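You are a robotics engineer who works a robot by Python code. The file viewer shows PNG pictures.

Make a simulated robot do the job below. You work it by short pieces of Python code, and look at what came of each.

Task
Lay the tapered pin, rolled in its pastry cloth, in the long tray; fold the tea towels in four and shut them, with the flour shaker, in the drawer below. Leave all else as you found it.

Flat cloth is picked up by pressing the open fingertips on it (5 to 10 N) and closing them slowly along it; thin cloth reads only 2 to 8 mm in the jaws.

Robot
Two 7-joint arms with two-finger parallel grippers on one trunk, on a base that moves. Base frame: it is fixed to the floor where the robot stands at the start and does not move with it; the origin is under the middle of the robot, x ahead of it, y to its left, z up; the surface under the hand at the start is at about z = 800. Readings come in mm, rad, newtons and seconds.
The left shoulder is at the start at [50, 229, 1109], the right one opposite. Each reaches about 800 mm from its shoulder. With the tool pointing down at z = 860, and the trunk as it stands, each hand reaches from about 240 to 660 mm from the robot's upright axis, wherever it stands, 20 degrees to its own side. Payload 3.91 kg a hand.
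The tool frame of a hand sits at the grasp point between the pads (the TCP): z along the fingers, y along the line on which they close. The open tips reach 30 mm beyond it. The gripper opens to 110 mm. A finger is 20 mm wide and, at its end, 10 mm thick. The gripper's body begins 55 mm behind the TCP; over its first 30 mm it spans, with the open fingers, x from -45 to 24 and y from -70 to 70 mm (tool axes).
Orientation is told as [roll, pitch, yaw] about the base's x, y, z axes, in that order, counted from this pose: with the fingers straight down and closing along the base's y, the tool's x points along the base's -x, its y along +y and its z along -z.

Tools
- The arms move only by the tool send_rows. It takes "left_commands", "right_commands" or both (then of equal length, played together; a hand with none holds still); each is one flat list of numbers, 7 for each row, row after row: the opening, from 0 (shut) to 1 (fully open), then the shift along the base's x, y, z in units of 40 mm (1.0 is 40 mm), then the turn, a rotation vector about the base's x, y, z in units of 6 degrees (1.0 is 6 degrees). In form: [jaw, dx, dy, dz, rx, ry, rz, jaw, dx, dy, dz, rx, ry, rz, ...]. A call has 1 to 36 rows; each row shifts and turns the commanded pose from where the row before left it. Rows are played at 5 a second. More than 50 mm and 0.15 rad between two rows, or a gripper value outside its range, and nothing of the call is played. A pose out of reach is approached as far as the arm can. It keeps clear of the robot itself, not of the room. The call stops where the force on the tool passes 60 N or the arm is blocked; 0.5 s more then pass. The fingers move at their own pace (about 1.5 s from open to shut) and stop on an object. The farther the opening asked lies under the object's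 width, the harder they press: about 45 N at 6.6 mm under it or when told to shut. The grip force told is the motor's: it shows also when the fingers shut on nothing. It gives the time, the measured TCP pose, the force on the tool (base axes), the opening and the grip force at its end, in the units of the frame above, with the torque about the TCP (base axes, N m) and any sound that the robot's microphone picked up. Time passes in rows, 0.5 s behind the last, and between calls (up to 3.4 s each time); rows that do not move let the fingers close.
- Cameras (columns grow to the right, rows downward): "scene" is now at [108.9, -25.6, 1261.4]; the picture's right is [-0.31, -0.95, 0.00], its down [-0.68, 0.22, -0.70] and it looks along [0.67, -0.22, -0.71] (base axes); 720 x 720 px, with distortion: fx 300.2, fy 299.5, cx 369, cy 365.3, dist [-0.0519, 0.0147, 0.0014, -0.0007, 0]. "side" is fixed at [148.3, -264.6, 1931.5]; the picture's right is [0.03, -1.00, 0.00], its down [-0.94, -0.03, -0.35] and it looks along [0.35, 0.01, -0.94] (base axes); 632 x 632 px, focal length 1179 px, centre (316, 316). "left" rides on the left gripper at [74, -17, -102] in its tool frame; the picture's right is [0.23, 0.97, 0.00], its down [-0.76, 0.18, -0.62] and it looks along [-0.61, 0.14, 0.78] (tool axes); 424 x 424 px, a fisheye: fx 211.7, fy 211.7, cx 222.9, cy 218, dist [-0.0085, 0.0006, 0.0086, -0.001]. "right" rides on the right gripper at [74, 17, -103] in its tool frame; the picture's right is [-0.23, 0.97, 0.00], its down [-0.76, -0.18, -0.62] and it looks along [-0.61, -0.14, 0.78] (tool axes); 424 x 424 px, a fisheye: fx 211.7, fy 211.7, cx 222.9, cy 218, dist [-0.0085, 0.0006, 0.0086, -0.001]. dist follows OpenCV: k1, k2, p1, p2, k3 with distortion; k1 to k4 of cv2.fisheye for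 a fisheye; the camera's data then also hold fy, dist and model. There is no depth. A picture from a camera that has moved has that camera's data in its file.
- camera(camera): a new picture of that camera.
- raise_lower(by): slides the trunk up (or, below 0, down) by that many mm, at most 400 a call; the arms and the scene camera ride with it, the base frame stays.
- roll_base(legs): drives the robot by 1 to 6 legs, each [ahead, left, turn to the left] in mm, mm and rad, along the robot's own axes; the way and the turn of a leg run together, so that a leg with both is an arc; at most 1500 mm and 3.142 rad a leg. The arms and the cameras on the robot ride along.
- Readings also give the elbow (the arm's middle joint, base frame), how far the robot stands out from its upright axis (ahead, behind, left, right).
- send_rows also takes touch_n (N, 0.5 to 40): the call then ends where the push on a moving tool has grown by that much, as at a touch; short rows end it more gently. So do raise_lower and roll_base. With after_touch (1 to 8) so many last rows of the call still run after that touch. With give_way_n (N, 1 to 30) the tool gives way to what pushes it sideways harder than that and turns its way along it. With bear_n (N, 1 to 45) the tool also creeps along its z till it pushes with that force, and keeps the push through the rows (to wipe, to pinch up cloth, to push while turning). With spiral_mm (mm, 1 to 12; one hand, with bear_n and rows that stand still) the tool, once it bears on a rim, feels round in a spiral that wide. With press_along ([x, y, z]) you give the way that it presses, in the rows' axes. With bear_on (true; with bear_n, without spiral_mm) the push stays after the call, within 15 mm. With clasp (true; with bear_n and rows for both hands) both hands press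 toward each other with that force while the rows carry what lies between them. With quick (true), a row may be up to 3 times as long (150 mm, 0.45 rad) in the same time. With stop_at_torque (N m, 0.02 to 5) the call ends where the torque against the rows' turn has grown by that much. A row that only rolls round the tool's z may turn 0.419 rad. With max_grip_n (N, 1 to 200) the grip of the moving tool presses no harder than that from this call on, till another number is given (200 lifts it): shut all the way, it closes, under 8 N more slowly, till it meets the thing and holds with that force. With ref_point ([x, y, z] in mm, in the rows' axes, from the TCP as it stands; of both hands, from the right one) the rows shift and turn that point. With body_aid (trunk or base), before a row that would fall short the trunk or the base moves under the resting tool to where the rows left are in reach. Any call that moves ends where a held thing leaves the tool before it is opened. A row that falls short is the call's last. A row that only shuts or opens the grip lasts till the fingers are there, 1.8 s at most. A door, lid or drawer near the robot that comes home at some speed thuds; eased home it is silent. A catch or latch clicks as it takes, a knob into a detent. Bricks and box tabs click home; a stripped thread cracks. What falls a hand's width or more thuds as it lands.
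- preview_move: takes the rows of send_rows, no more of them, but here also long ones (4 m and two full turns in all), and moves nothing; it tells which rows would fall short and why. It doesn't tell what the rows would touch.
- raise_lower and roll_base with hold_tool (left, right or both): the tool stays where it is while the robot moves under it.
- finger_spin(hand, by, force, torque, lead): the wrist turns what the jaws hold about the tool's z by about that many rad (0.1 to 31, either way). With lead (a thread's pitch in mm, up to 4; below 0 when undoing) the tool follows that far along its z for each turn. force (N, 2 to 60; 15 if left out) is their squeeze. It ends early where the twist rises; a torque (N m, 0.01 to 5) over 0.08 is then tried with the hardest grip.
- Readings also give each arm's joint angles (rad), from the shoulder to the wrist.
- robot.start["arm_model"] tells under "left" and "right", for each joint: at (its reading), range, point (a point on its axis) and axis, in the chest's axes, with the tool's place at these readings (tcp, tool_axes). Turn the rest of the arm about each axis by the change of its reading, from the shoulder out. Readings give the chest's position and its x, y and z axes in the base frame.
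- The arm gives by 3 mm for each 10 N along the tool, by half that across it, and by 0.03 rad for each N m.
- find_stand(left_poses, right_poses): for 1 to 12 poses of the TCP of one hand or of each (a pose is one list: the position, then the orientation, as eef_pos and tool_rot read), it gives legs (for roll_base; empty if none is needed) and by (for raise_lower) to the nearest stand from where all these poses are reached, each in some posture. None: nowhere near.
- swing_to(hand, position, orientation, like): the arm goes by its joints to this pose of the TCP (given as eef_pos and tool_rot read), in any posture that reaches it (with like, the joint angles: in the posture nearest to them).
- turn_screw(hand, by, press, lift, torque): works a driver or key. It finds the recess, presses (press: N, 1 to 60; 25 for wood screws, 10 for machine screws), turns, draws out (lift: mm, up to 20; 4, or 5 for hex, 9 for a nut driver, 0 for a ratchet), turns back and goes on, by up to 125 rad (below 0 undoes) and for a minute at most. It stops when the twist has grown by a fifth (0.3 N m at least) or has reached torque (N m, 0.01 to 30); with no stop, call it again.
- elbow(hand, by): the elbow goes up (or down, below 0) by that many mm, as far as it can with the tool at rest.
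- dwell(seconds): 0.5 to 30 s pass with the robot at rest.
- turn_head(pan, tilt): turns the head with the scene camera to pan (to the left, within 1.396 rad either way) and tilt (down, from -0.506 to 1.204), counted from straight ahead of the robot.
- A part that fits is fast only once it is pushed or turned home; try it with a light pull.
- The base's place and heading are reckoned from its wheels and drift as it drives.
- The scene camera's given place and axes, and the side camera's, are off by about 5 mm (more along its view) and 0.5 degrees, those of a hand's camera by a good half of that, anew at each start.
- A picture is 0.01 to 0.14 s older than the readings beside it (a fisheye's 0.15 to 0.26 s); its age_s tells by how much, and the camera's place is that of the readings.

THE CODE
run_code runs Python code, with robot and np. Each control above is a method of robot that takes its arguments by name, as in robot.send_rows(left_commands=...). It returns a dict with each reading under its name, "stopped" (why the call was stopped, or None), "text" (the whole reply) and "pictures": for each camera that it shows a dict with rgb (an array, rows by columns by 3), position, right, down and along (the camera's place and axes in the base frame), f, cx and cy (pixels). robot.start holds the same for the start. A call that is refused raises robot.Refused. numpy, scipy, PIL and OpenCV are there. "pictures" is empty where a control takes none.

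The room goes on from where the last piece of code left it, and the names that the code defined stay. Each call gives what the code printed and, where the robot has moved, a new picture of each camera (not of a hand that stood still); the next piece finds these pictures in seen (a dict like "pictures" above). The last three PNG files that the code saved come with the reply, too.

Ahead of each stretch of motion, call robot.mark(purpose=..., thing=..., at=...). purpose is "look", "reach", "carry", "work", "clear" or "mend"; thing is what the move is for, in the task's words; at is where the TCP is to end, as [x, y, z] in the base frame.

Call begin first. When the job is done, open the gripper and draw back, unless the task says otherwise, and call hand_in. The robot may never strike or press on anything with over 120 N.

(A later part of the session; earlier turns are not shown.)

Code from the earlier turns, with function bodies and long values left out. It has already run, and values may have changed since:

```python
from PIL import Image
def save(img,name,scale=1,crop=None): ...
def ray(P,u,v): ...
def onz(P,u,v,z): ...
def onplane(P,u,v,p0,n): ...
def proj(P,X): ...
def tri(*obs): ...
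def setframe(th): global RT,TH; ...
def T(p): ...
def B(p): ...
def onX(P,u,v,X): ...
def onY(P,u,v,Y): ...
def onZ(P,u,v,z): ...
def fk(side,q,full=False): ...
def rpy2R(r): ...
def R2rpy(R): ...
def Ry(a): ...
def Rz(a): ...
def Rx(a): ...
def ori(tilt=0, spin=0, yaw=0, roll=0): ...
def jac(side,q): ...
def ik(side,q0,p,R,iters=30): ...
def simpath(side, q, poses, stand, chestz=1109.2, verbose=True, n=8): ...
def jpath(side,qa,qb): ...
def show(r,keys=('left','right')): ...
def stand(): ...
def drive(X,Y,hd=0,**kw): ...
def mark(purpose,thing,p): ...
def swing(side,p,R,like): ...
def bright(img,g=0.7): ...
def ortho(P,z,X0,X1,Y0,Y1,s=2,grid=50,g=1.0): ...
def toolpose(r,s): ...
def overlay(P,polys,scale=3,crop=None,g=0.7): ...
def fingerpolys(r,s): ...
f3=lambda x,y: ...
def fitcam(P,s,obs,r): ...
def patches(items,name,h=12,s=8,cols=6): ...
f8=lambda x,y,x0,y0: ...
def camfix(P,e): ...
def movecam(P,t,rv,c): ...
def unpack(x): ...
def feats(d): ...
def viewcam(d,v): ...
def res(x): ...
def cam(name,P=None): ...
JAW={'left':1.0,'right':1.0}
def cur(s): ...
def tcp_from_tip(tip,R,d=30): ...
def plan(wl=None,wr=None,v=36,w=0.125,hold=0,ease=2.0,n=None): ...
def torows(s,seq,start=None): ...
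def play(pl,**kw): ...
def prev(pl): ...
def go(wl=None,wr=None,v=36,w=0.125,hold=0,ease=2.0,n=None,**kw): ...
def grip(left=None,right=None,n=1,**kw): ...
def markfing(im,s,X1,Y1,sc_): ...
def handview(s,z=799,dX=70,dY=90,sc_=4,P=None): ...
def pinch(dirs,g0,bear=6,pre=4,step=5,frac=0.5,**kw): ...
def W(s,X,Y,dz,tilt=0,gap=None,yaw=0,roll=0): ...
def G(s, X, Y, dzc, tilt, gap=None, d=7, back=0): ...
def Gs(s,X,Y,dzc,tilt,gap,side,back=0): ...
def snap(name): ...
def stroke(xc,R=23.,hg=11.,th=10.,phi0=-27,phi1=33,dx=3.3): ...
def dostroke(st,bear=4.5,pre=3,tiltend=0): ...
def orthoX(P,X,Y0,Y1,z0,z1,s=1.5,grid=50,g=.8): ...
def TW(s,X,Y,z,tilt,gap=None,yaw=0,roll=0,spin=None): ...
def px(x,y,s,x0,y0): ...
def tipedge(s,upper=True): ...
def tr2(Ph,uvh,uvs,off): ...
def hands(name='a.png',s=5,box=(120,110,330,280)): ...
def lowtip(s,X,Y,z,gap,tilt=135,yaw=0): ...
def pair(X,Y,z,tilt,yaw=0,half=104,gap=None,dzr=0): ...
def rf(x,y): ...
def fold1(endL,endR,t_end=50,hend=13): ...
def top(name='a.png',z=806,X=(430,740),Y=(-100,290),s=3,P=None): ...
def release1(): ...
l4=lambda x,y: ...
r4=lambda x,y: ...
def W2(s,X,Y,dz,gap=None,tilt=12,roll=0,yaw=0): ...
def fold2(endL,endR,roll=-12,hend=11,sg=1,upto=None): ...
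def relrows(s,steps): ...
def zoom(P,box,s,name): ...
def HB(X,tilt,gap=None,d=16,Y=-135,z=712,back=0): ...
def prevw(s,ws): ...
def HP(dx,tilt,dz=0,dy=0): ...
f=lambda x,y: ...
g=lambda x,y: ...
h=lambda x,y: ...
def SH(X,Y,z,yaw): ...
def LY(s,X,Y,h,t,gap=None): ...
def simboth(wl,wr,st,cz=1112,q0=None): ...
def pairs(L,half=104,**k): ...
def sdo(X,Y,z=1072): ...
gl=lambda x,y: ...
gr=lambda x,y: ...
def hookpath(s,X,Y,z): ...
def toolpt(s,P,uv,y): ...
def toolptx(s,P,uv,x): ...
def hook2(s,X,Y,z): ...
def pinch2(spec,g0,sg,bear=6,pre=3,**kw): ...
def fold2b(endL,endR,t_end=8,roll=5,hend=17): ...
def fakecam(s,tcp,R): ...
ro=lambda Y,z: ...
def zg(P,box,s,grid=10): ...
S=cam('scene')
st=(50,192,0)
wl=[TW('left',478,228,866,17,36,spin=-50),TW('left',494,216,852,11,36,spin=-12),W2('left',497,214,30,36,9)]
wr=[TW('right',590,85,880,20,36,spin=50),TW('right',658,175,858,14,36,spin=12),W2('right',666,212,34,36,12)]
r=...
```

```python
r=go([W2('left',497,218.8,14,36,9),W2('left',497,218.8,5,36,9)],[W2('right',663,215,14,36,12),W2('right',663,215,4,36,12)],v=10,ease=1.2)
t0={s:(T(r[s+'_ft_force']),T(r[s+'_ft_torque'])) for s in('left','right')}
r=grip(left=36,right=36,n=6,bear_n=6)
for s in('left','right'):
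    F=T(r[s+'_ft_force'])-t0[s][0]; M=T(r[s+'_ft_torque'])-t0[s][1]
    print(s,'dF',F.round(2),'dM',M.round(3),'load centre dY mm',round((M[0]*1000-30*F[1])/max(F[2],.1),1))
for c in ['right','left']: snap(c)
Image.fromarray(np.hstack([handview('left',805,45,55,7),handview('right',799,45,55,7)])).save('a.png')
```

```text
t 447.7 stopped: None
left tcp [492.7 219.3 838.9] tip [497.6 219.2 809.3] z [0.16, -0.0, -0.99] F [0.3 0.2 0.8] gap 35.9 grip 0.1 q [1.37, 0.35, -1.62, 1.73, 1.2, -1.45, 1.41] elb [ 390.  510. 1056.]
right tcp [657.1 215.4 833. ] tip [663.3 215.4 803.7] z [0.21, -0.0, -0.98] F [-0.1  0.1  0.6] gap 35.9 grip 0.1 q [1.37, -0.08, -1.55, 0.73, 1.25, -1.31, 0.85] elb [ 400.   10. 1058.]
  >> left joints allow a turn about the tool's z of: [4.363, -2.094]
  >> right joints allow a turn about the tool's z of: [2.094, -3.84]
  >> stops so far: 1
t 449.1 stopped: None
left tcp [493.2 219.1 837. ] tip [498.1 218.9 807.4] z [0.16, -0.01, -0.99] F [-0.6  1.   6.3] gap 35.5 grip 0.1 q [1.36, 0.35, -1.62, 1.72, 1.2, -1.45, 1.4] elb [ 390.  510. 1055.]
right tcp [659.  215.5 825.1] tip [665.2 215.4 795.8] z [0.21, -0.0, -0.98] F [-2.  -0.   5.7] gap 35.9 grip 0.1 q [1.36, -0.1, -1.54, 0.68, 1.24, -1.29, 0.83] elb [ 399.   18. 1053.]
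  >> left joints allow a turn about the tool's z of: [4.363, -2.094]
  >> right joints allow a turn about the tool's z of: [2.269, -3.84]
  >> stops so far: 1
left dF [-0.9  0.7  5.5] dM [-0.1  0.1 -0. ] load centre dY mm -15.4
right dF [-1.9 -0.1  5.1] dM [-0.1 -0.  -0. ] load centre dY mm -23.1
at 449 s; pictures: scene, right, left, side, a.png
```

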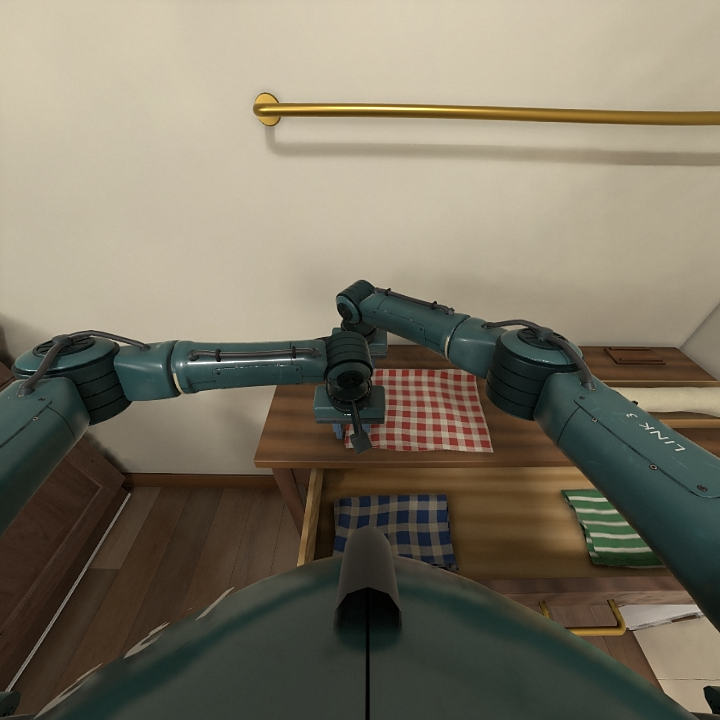

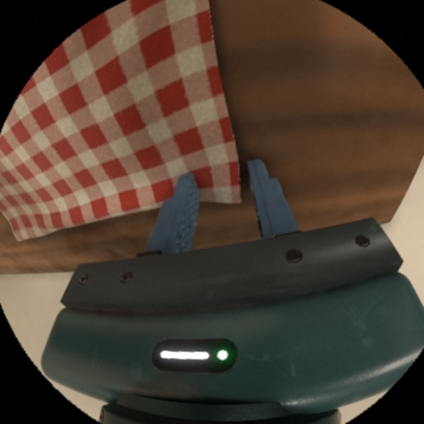

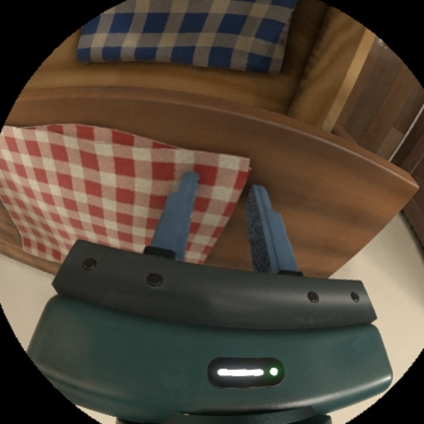

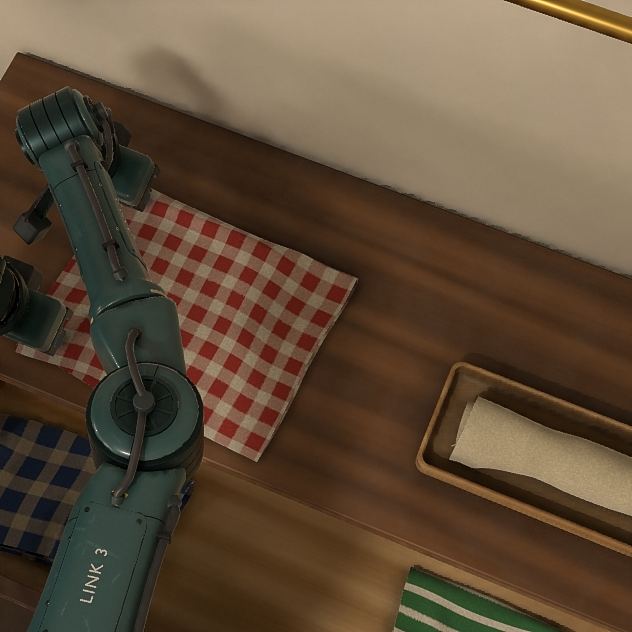

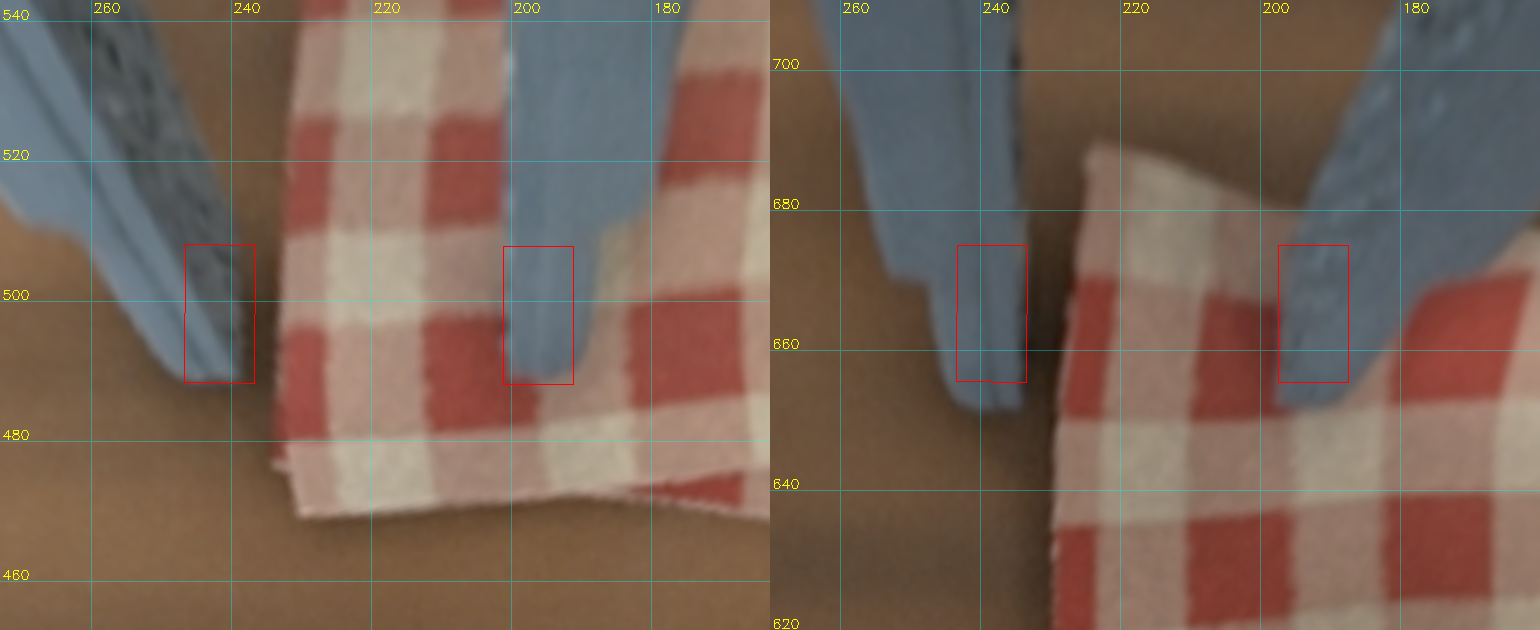

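```python
def pinch3(rolls,d,g0,bear=6,step=5,**kw):
    gs=[g0]*3; g=g0
    while g-step>=12: g-=step; gs.append(g)
    gs+=[0,0,0,0]; a={}
    for s,ro in rolls.items():
        rows=[]; pg=g0
        for i,g in enumerate(gs):
            ge=max(g,4); sh=B(np.array(d,float)*(pg-ge)*.5)/40; pg=ge
            rv=B(np.array([ro/6.,0,0])) if i==0 else np.zeros(3)
            rows+=[g/110.]+sh.tolist()+rv.tolist()
        a[s+'_commands']=rows; JAW[s]=0
    return show(robot.send_rows(**a,bear_n=bear,**kw),tuple(rolls))
mark('work','red tea towel: pinch both layers at the left edge',cur('left')[0]+[0,-16,0])
r=pinch3({'left':-0.8,'right':-1.3},(0,-1,0),36,bear=7,max_grip_n=25)
for c in ['right','left']: snap(c)
Image.fromarray(np.hstack([zg(cam('left'),(150,100,310,250),5),zg(cam('right'),(140,100,300,250),5)])).save('a.png')
```

```text
t 451.7 stopped: None
left tcp [493.5 203.4 837. ] tip [498.5 202.9 807.4] z [0.17, -0.02, -0.99] F [0.7 1.9 8.6] gap 5.2 grip 27.5 q [1.35, 0.3, -1.61, 1.69, 1.19, -1.45, 1.41] elb [ 392.  498. 1052.]
right tcp [659.2 200.2 825.4] tip [665.4 199.6 796.1] z [0.21, -0.02, -0.98] F [-0.3 -1.   7.8] gap 3.0 grip 45.2 q [1.36, -0.06, -1.55, 0.73, 1.23, -1.31, 0.83] elb [ 401.    4. 1053.]
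  >> left joints allow a turn about the tool's z of: [4.363, -2.094]
  >> right joints allow a turn about the tool's z of: [2.269, -3.84]
  >> stops so far: 1
at 452 s; pictures: scene, right, left, side, a.png
```

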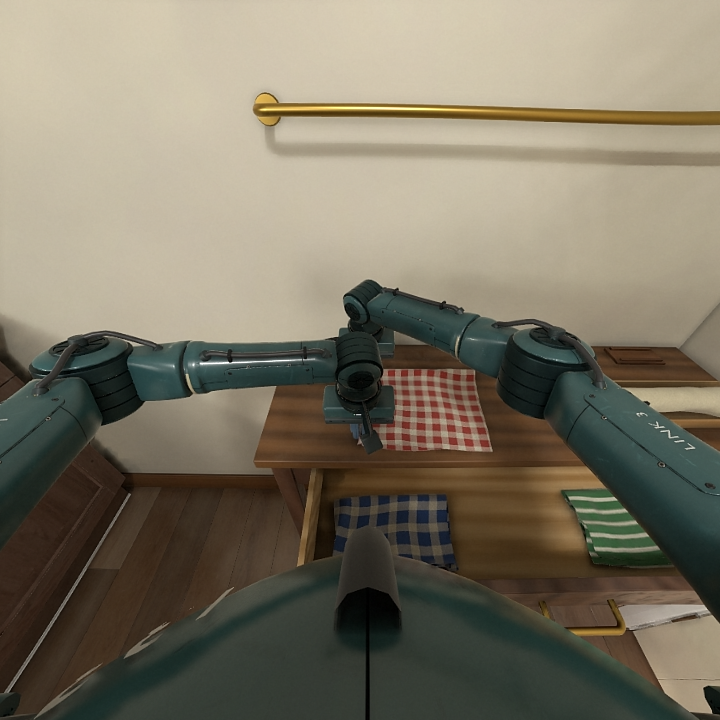

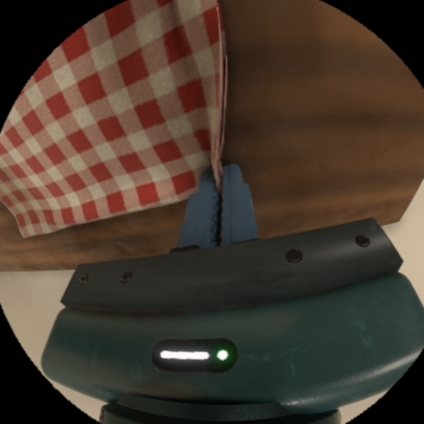

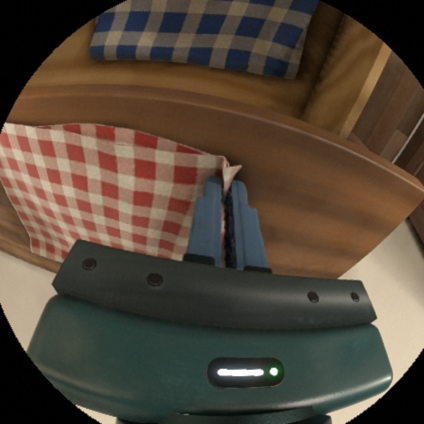

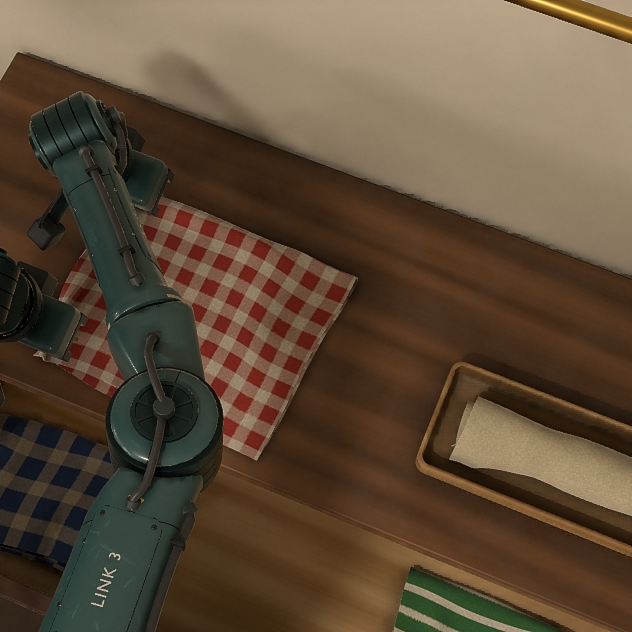

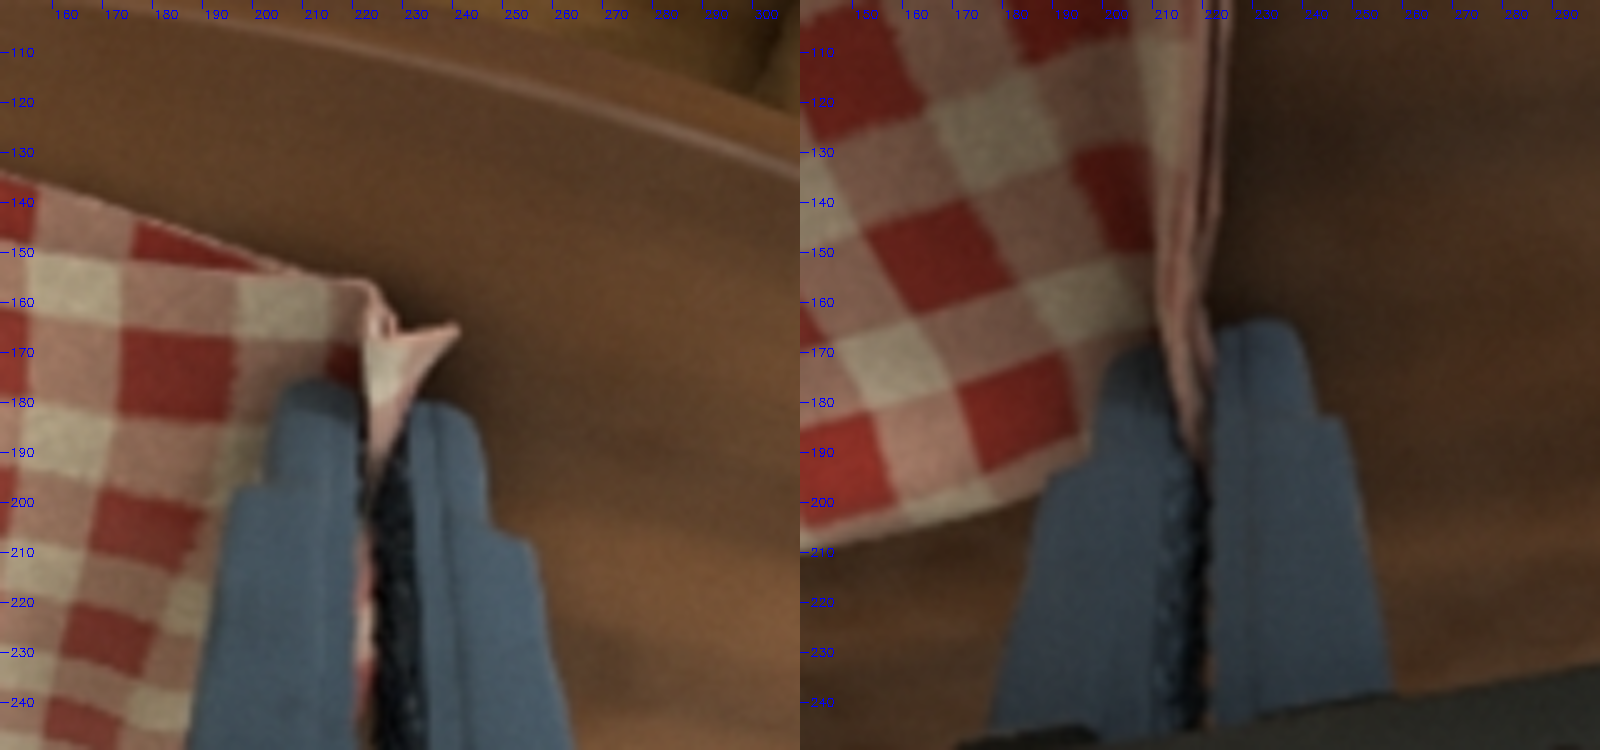

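```python
def arc2(s,e,tilt,roll,dz0,hend=16):
    p,R=cur(s); t0=p+30*R[:,2]; D=e[1]-t0[1]; w=[]
    for y,h,f in((10,26,0),(45,62,0),(97,99,.2),(138,91,.5),(180,58,.85),(205,29,1),(215,hend,1)):
        w.append(W2(s,t0[0]+(e[0]-t0[0])*y/215,t0[1]+D*y/215,h+dz0,None,tilt,roll=roll*f))
    return w
AL=arc2('left',(485,-10),9,0,1); AR=arc2('right',(652,-19),12,0,-4)
prevw('left',AL+[W2('left',485,-50,8,30,9,roll=-10)]); prevw('right',AR)
mark('work','red tea towel: second fold',AL[-1][0])
r=go(AL[:2],AR[:2],v=13,w=0.08,ease=2)
for c in ['right','left','scene']: snap(c)
Image.fromarray(np.hstack([zg(cam('left'),(110,70,310,250),4),zg(cam('right'),(120,40,320,220),4)])).save('a.png')
zoom(cam('scene'),(320,350,510,470),6,'b.png')
```

```text
left hand would fall short: row 3, 4, 5, 6, 7, 8 (row 3: the arm would meet the other arm; short by 52.0 mm and 0.0 rad; no clear posture reaches the last pose from here; it does with the base 0.0 mm ahead and -100.0 to the left and the trunk moved by 150.0; it does with the tool turned by [-0.471, -0.227, 0.0] rad about the base axes; with body_aid the robot looks for a place from which the rows are in reach)
every row is in reach
t 453.9 stopped: None
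left tcp [490.7 157.6 892.9] tip [495.2 157.7 863.2] z [0.15, 0.0, -0.99] F [0.6 0.1 0.4] gap 5.2 grip 27.3 q [1.44, 0.16, -1.53, 1.61, 1.29, -1.57, 1.44] elb [ 405.  453. 1077.]
right tcp [656.6 152.9 883.5] tip [662.9 152.9 854.2] z [0.21, -0.0, -0.98] F [-0.6  0.1  0.4] gap 3.0 grip 27.6 q [1.43, 0.15, -1.48, 1.01, 1.26, -1.42, 0.87] elb [ 406.  -61. 1077.]
  >> left joints allow a turn about the tool's z of: [4.363, -1.745]
  >> right joints allow a turn about the tool's z of: [2.094, -3.84]
  >> stops so far: 1
at 454 s; pictures: scene, right, left, side, a.png, b.png
```

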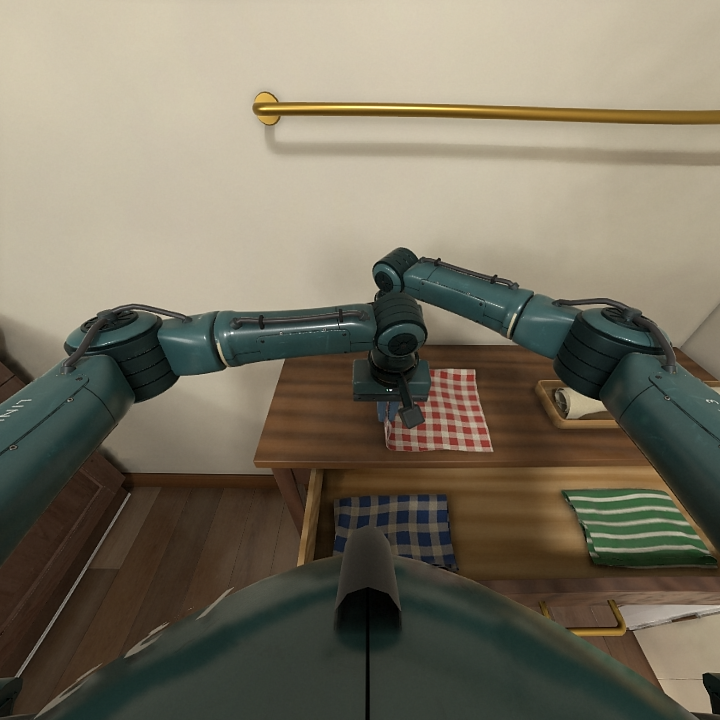

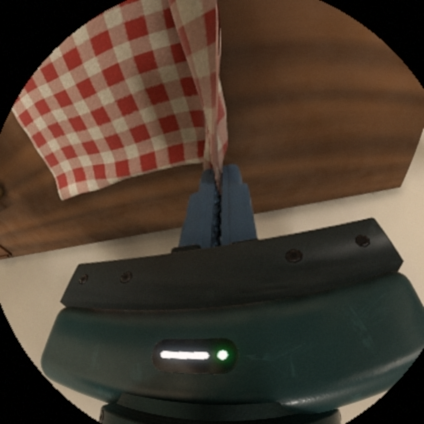

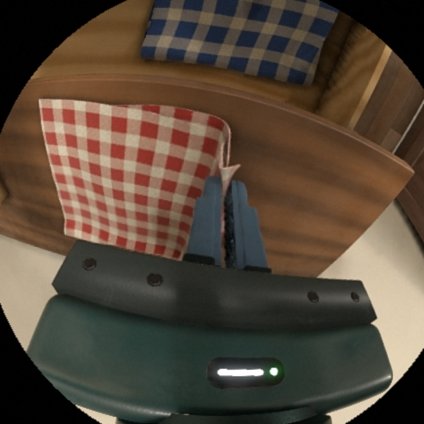

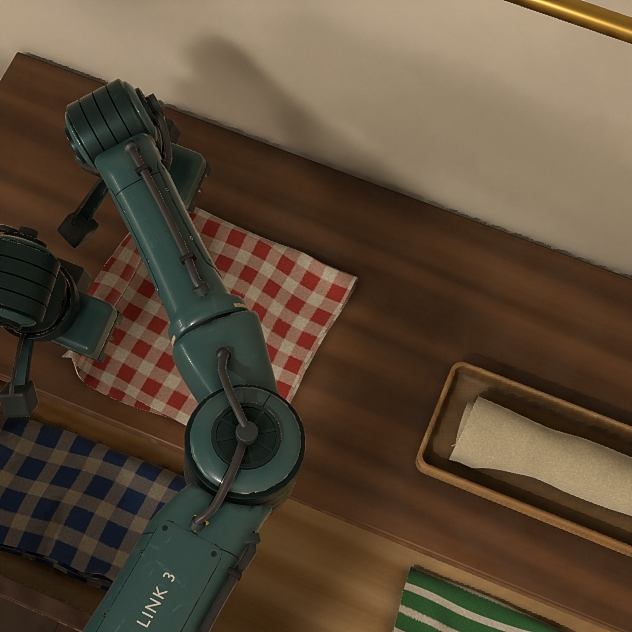

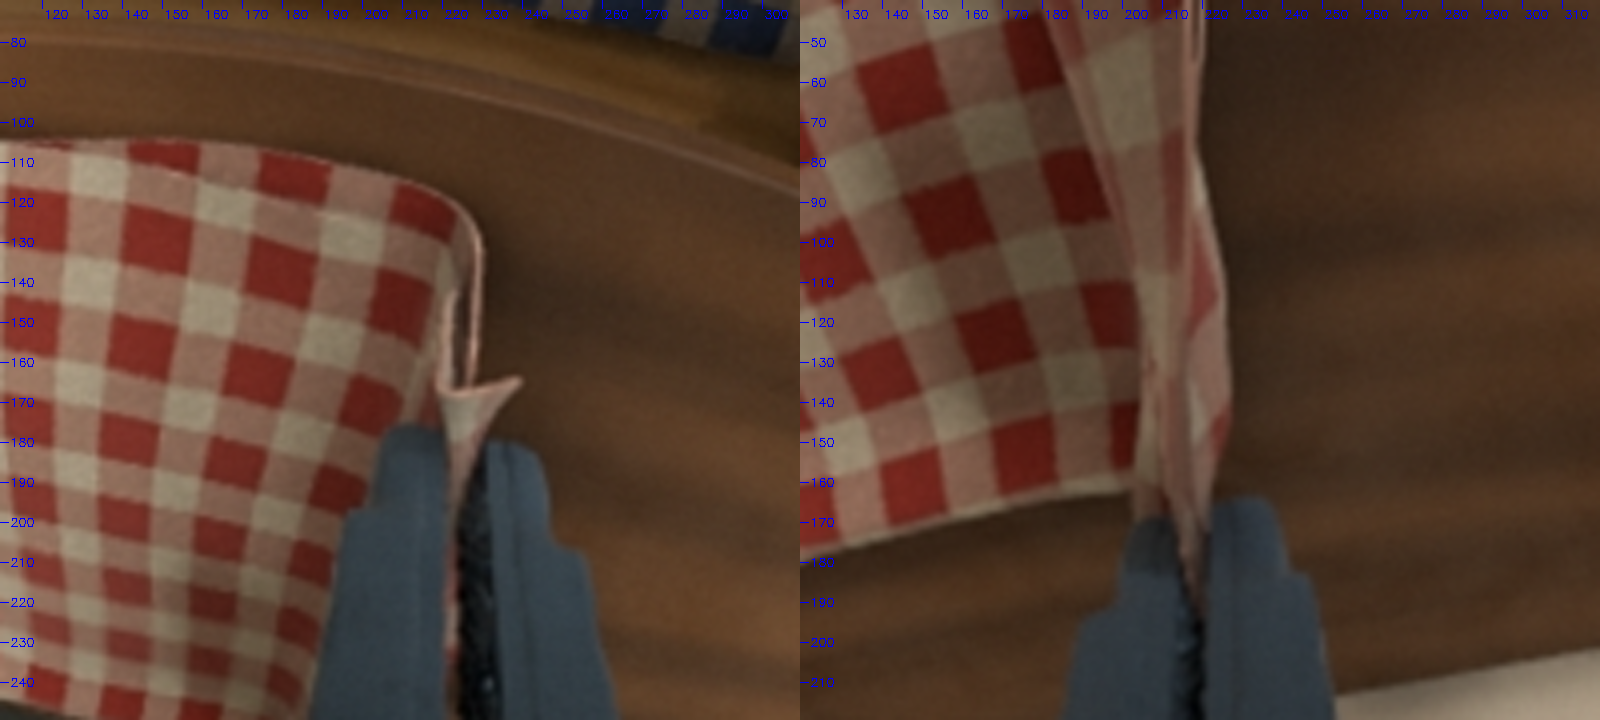

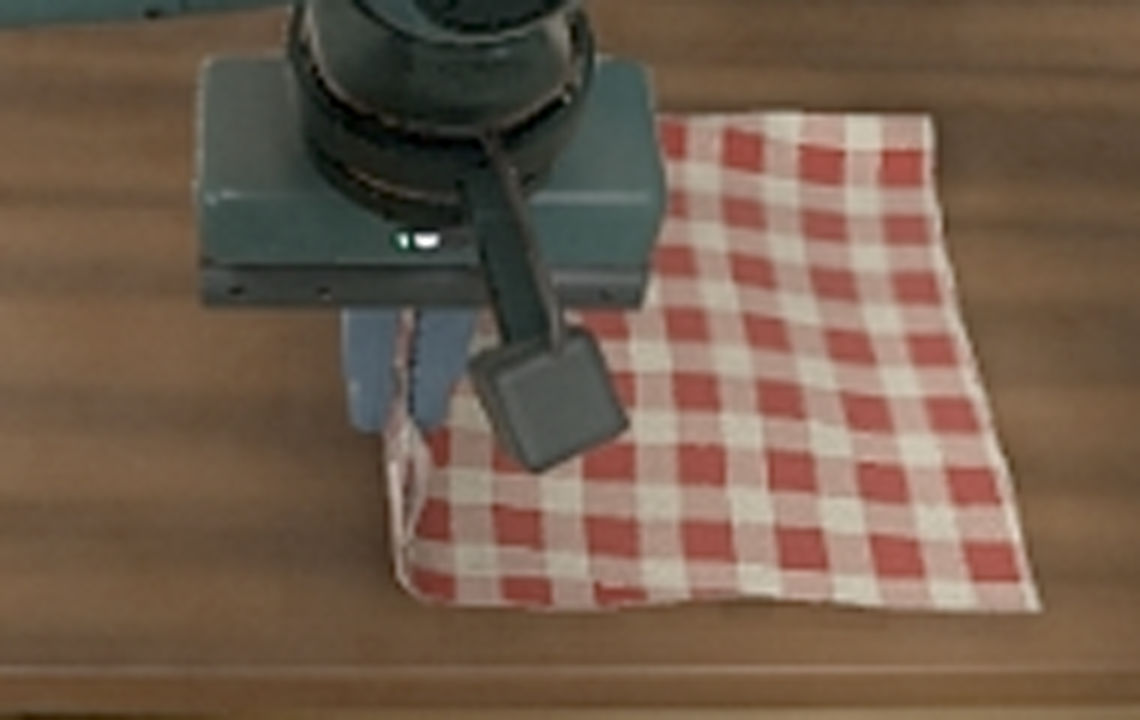

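```python
def prev2(wl,wr):
    a={}
    for s,ws in(('left',wl),('right',wr)):
        rows=torows(s,[(p,R,(g or 30)/110.) for p,R,g in ws]); a[s+'_commands']=[x for row in rows for x in row]
    print(robot.preview_move(**a)['text'])
for roll,r2 in((0,-10),(5,-5),(5,0),(0,-4)):
    L=[W2('left',492,107,99,None,9,roll*.2),W2('left',490,66,91,None,9,roll*.5),W2('left',487,25,58,None,9,roll*.85),W2('left',485,-10,17,None,9,roll),W2('left',485,-56,8,None,9,r2)]
    Rr=[W2('right',659,101,95,None,12,roll*.2),W2('right',657,59,87,None,12,roll*.5),W2('right',654,17,54,None,12,roll*.85),W2('right',652,-19,12,None,12,roll),W2('right',652,-65,4,None,12,r2)]
    print(roll,r2); prev2(L,Rr)
```

```text
0 -10
left hand would fall short: row 4, 5 (row 4: joint 2 at its end (1 is at the shoulder); short by 4.0 mm and 0.0 rad; no clear posture reaches the last pose from here; it does with the base 0.0 mm ahead and -100.0 to the left; it does with the tool turned by [-0.244, 0.087, -0.035] rad about the base axes; with body_aid the robot looks for a place from which the rows are in reach)
5 -5
left hand would fall short: row 4, 5 (row 4: joint 2 at its end (1 is at the shoulder); short by 29.0 mm and 0.0 rad; no clear posture reaches the last pose from here; it does with the base 0.0 mm ahead and -100.0 to the left; it does with the tool turned by [-0.244, -0.105, -0.017] rad about the base axes; with body_aid the robot looks for a place from which the rows are in reach)
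5 0
left hand would fall short: row 4, 5 (row 4: joint 2 at its end (1 is at the shoulder); short by 29.0 mm and 0.0 rad; no clear posture reaches the last pose from here; it does with the base 0.0 mm ahead and -100.0 to the left; it does with the tool turned by [-0.489, 0.175, -0.087] rad about the base axes; with body_aid the robot looks for a place from which the rows are in reach)
0 -4
left hand would fall short: row 4, 5 (row 4: joint 2 at its end (1 is at the shoulder); short by 4.0 mm and 0.0 rad; no clear posture reaches the last pose from here; it does with the base 0.0 mm ahead and -100.0 to the left; it does with the tool turned by [-0.489, 0.175, -0.087] rad about the base axes; with body_aid the robot looks for a place from which the rows are in reach)
at 454 s; pictures: scene, side
```

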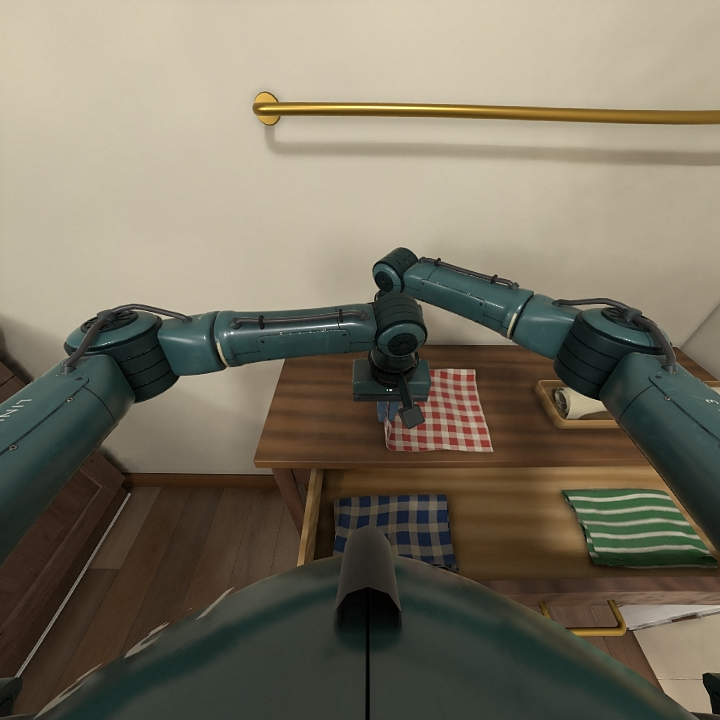

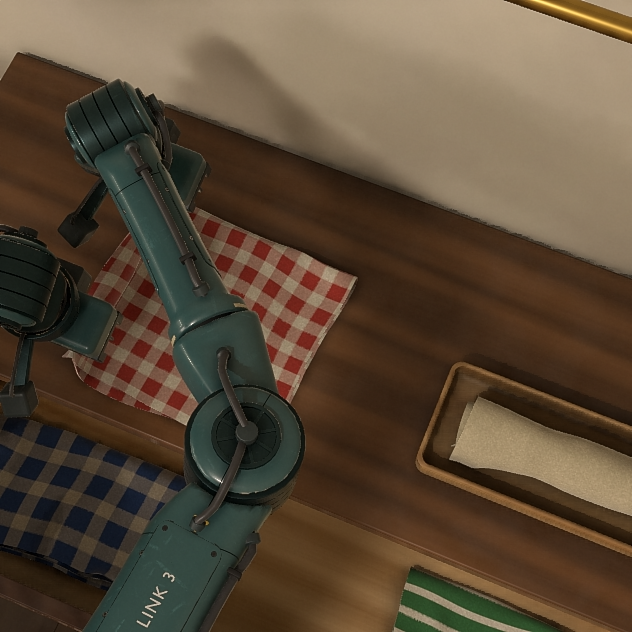

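```python
r=go([W2('left',494,135,82,None,9),W2('left',493,112,95,None,9)],[W2('right',661,130,77,None,12),W2('right',660,106,90,None,12)],v=13,ease=1.5)
X,Y,h=stand(); r=show(drive(X-6,Y-48,0)); print(stand())
for c in ['right','left','side']: snap(c)
Image.fromarray(np.hstack([ortho(cam('left'),805,440,560,-80,60,5,grid=20,g=.8),ortho(cam('right'),796,600,720,-80,60,5,grid=20,g=.8)])).save('a.png')
L=[W2('left',486,24,59,None,9,4),W2('left',485,-1,30,None,9,5),W2('left',485,-10,17,None,9,5),W2('left',485,-56,8,None,9,-2)]
Rr=[W2('right',653,16,54,None,12,4),W2('right',652,-10,25,None,12,5),W2('right',652,-19,12,None,12,5),W2('right',652,-65,4,None,12,-2)]
prev2(L,Rr)
```

```text
t 455.8 stopped: None
left tcp [487.9 112.7 928.8] tip [492.7 112.7 899.2] z [0.16, 0.0, -0.99] F [0.7 0.1 0.5] gap 5.2 grip 27.7 q [1.51, 0.02, -1.5, 1.49, 1.34, -1.62, 1.46] elb [ 407.  409. 1099.]
right tcp [653.6 106.3 918.8] tip [659.8 106.4 889.4] z [0.21, 0.0, -0.98] F [-0.4 -0.   0.3] gap 3.0 grip 26.8 q [1.49, 0.3, -1.47, 1.15, 1.31, -1.47, 0.85] elb [ 400. -106. 1095.]
  >> left joints allow a turn about the tool's z of: [4.363, -1.571]
  >> right joints allow a turn about the tool's z of: [2.269, -3.84]
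  >> stops so far: 1
t 457.1 stopped: None
left tcp [482.7  63.5 928.4] tip [487.5  63.6 898.8] z [0.16, 0.0, -0.99] F [0.9 0.3 0.2] gap 5.2 grip 27.3 q [1.51, 0.01, -1.5, 1.49, 1.34, -1.62, 1.46] elb [ 403.  359. 1098.]
right tcp [647.7  56.8 918.3] tip [653.9  56.8 888.9] z [0.21, 0.0, -0.98] F [-0.3 -0.2  0.5] gap 3.0 grip 27.6 q [1.49, 0.29, -1.47, 1.15, 1.31, -1.47, 0.85] elb [ 394. -154. 1094.]
  >> stops so far: 1
(np.float64(43.13495337986413), np.float64(142.51693161486796), np.float64(-0.15459328617038837))
every row is in reach
at 457 s; pictures: scene, right, left, side, a.png
```

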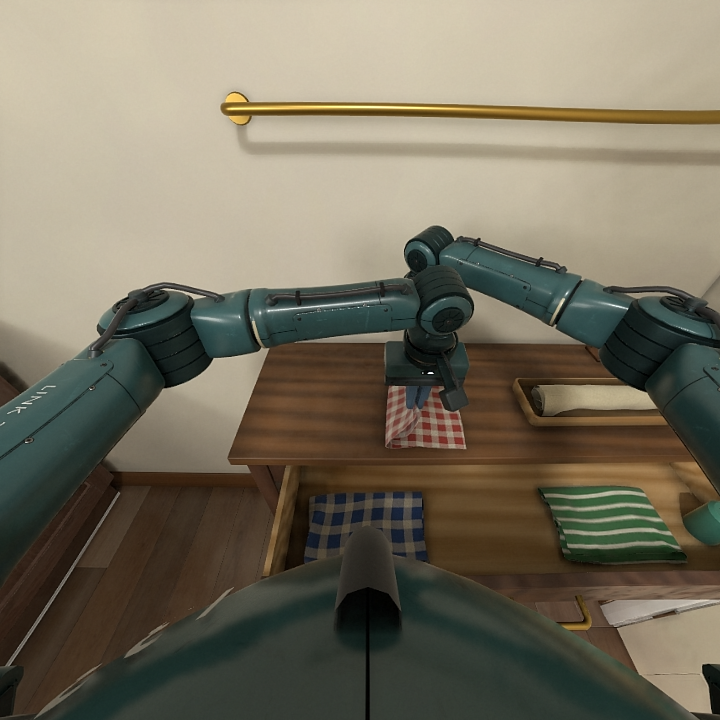

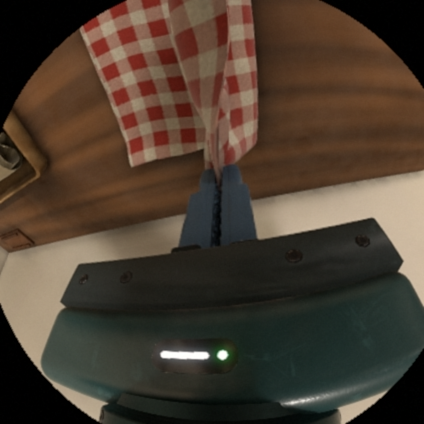

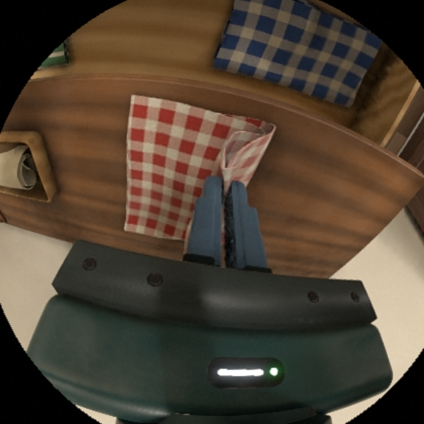

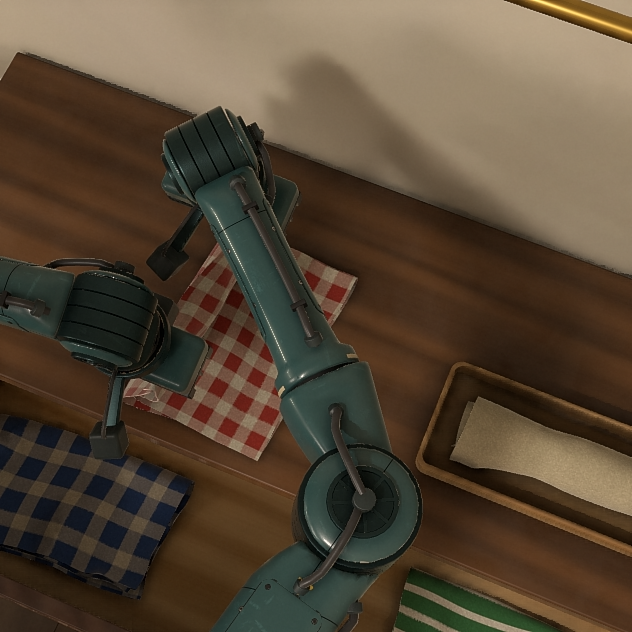

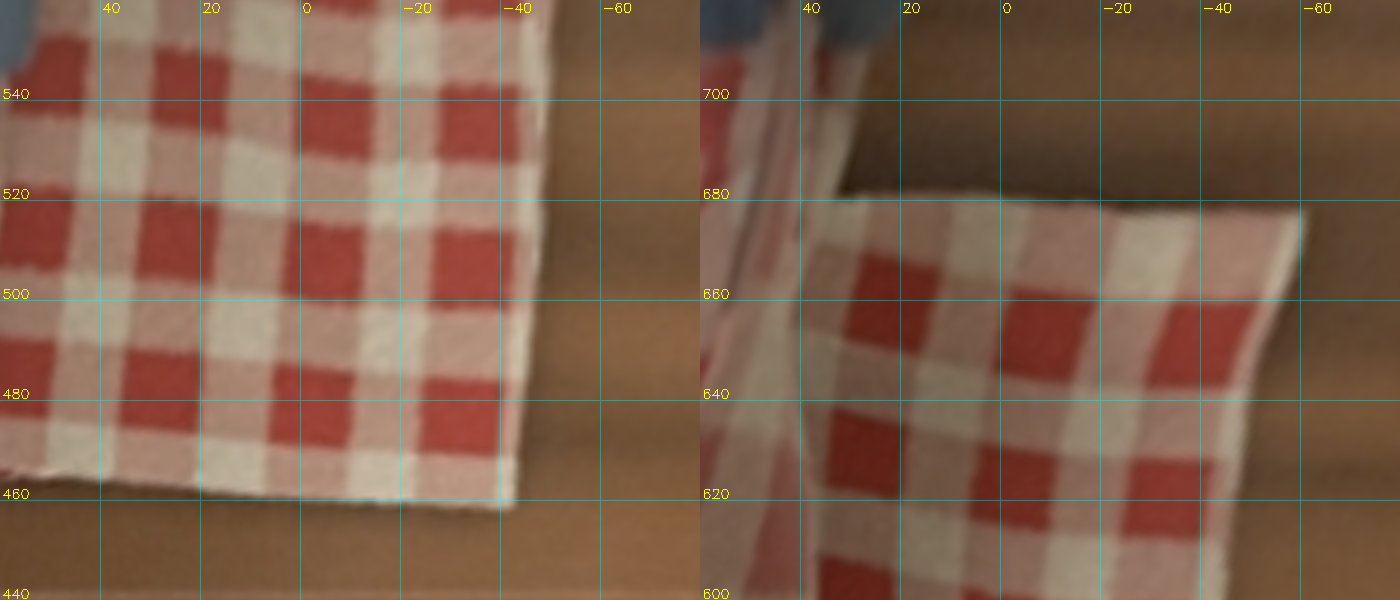

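```python
L=[W2('left',486,23,60,None,9,4),W2('left',486,-2,30,None,9,5),W2('left',486,-11,17,None,9,5)]
Rr=[W2('right',653,16,55,None,12,4),W2('right',653,-10,26,None,12,5),W2('right',653,-19,13,None,12,5)]
r=go(L,Rr,v=12,w=0.08,ease=2)
for c in ['right','left','side','scene']: snap(c)
Image.fromarray(np.hstack([zg(cam('left'),(130,70,350,260),4),zg(cam('right'),(120,70,340,260),4)])).save('a.png')
zoom(cam('scene'),(370,350,510,470),7,'b.png')
top('c.png',806,(430,720),(-90,130),4)
```

```text
t 460.2 stopped: None
left tcp [481.4 -13.8 850.7] tip [486.2 -11.3 821.2] z [0.16, 0.08, -0.98] F [0.4 0.5 0.8] gap 5.2 grip 27.3 q [1.39, -0.31, -1.62, 1.07, 1.24, -1.55, 1.39] elb [ 377.  261. 1064.]
right tcp [646.8 -21.2 841.3] tip [653.  -18.6 812.1] z [0.21, 0.09, -0.97] F [-0.6  0.2  0.7] gap 3.0 grip 27.4 q [1.32, 0.5, -1.44, 1.21, 1.29, -1.29, 0.72] elb [ 366. -215. 1050.]
  >> left joints allow a turn about the tool's z of: [4.363, -1.745]
  >> right joints allow a turn about the tool's z of: [2.269, -3.665]
  >> stops so far: 1
at 460 s; pictures: scene, right, left, side, a.png, b.png, c.png
```

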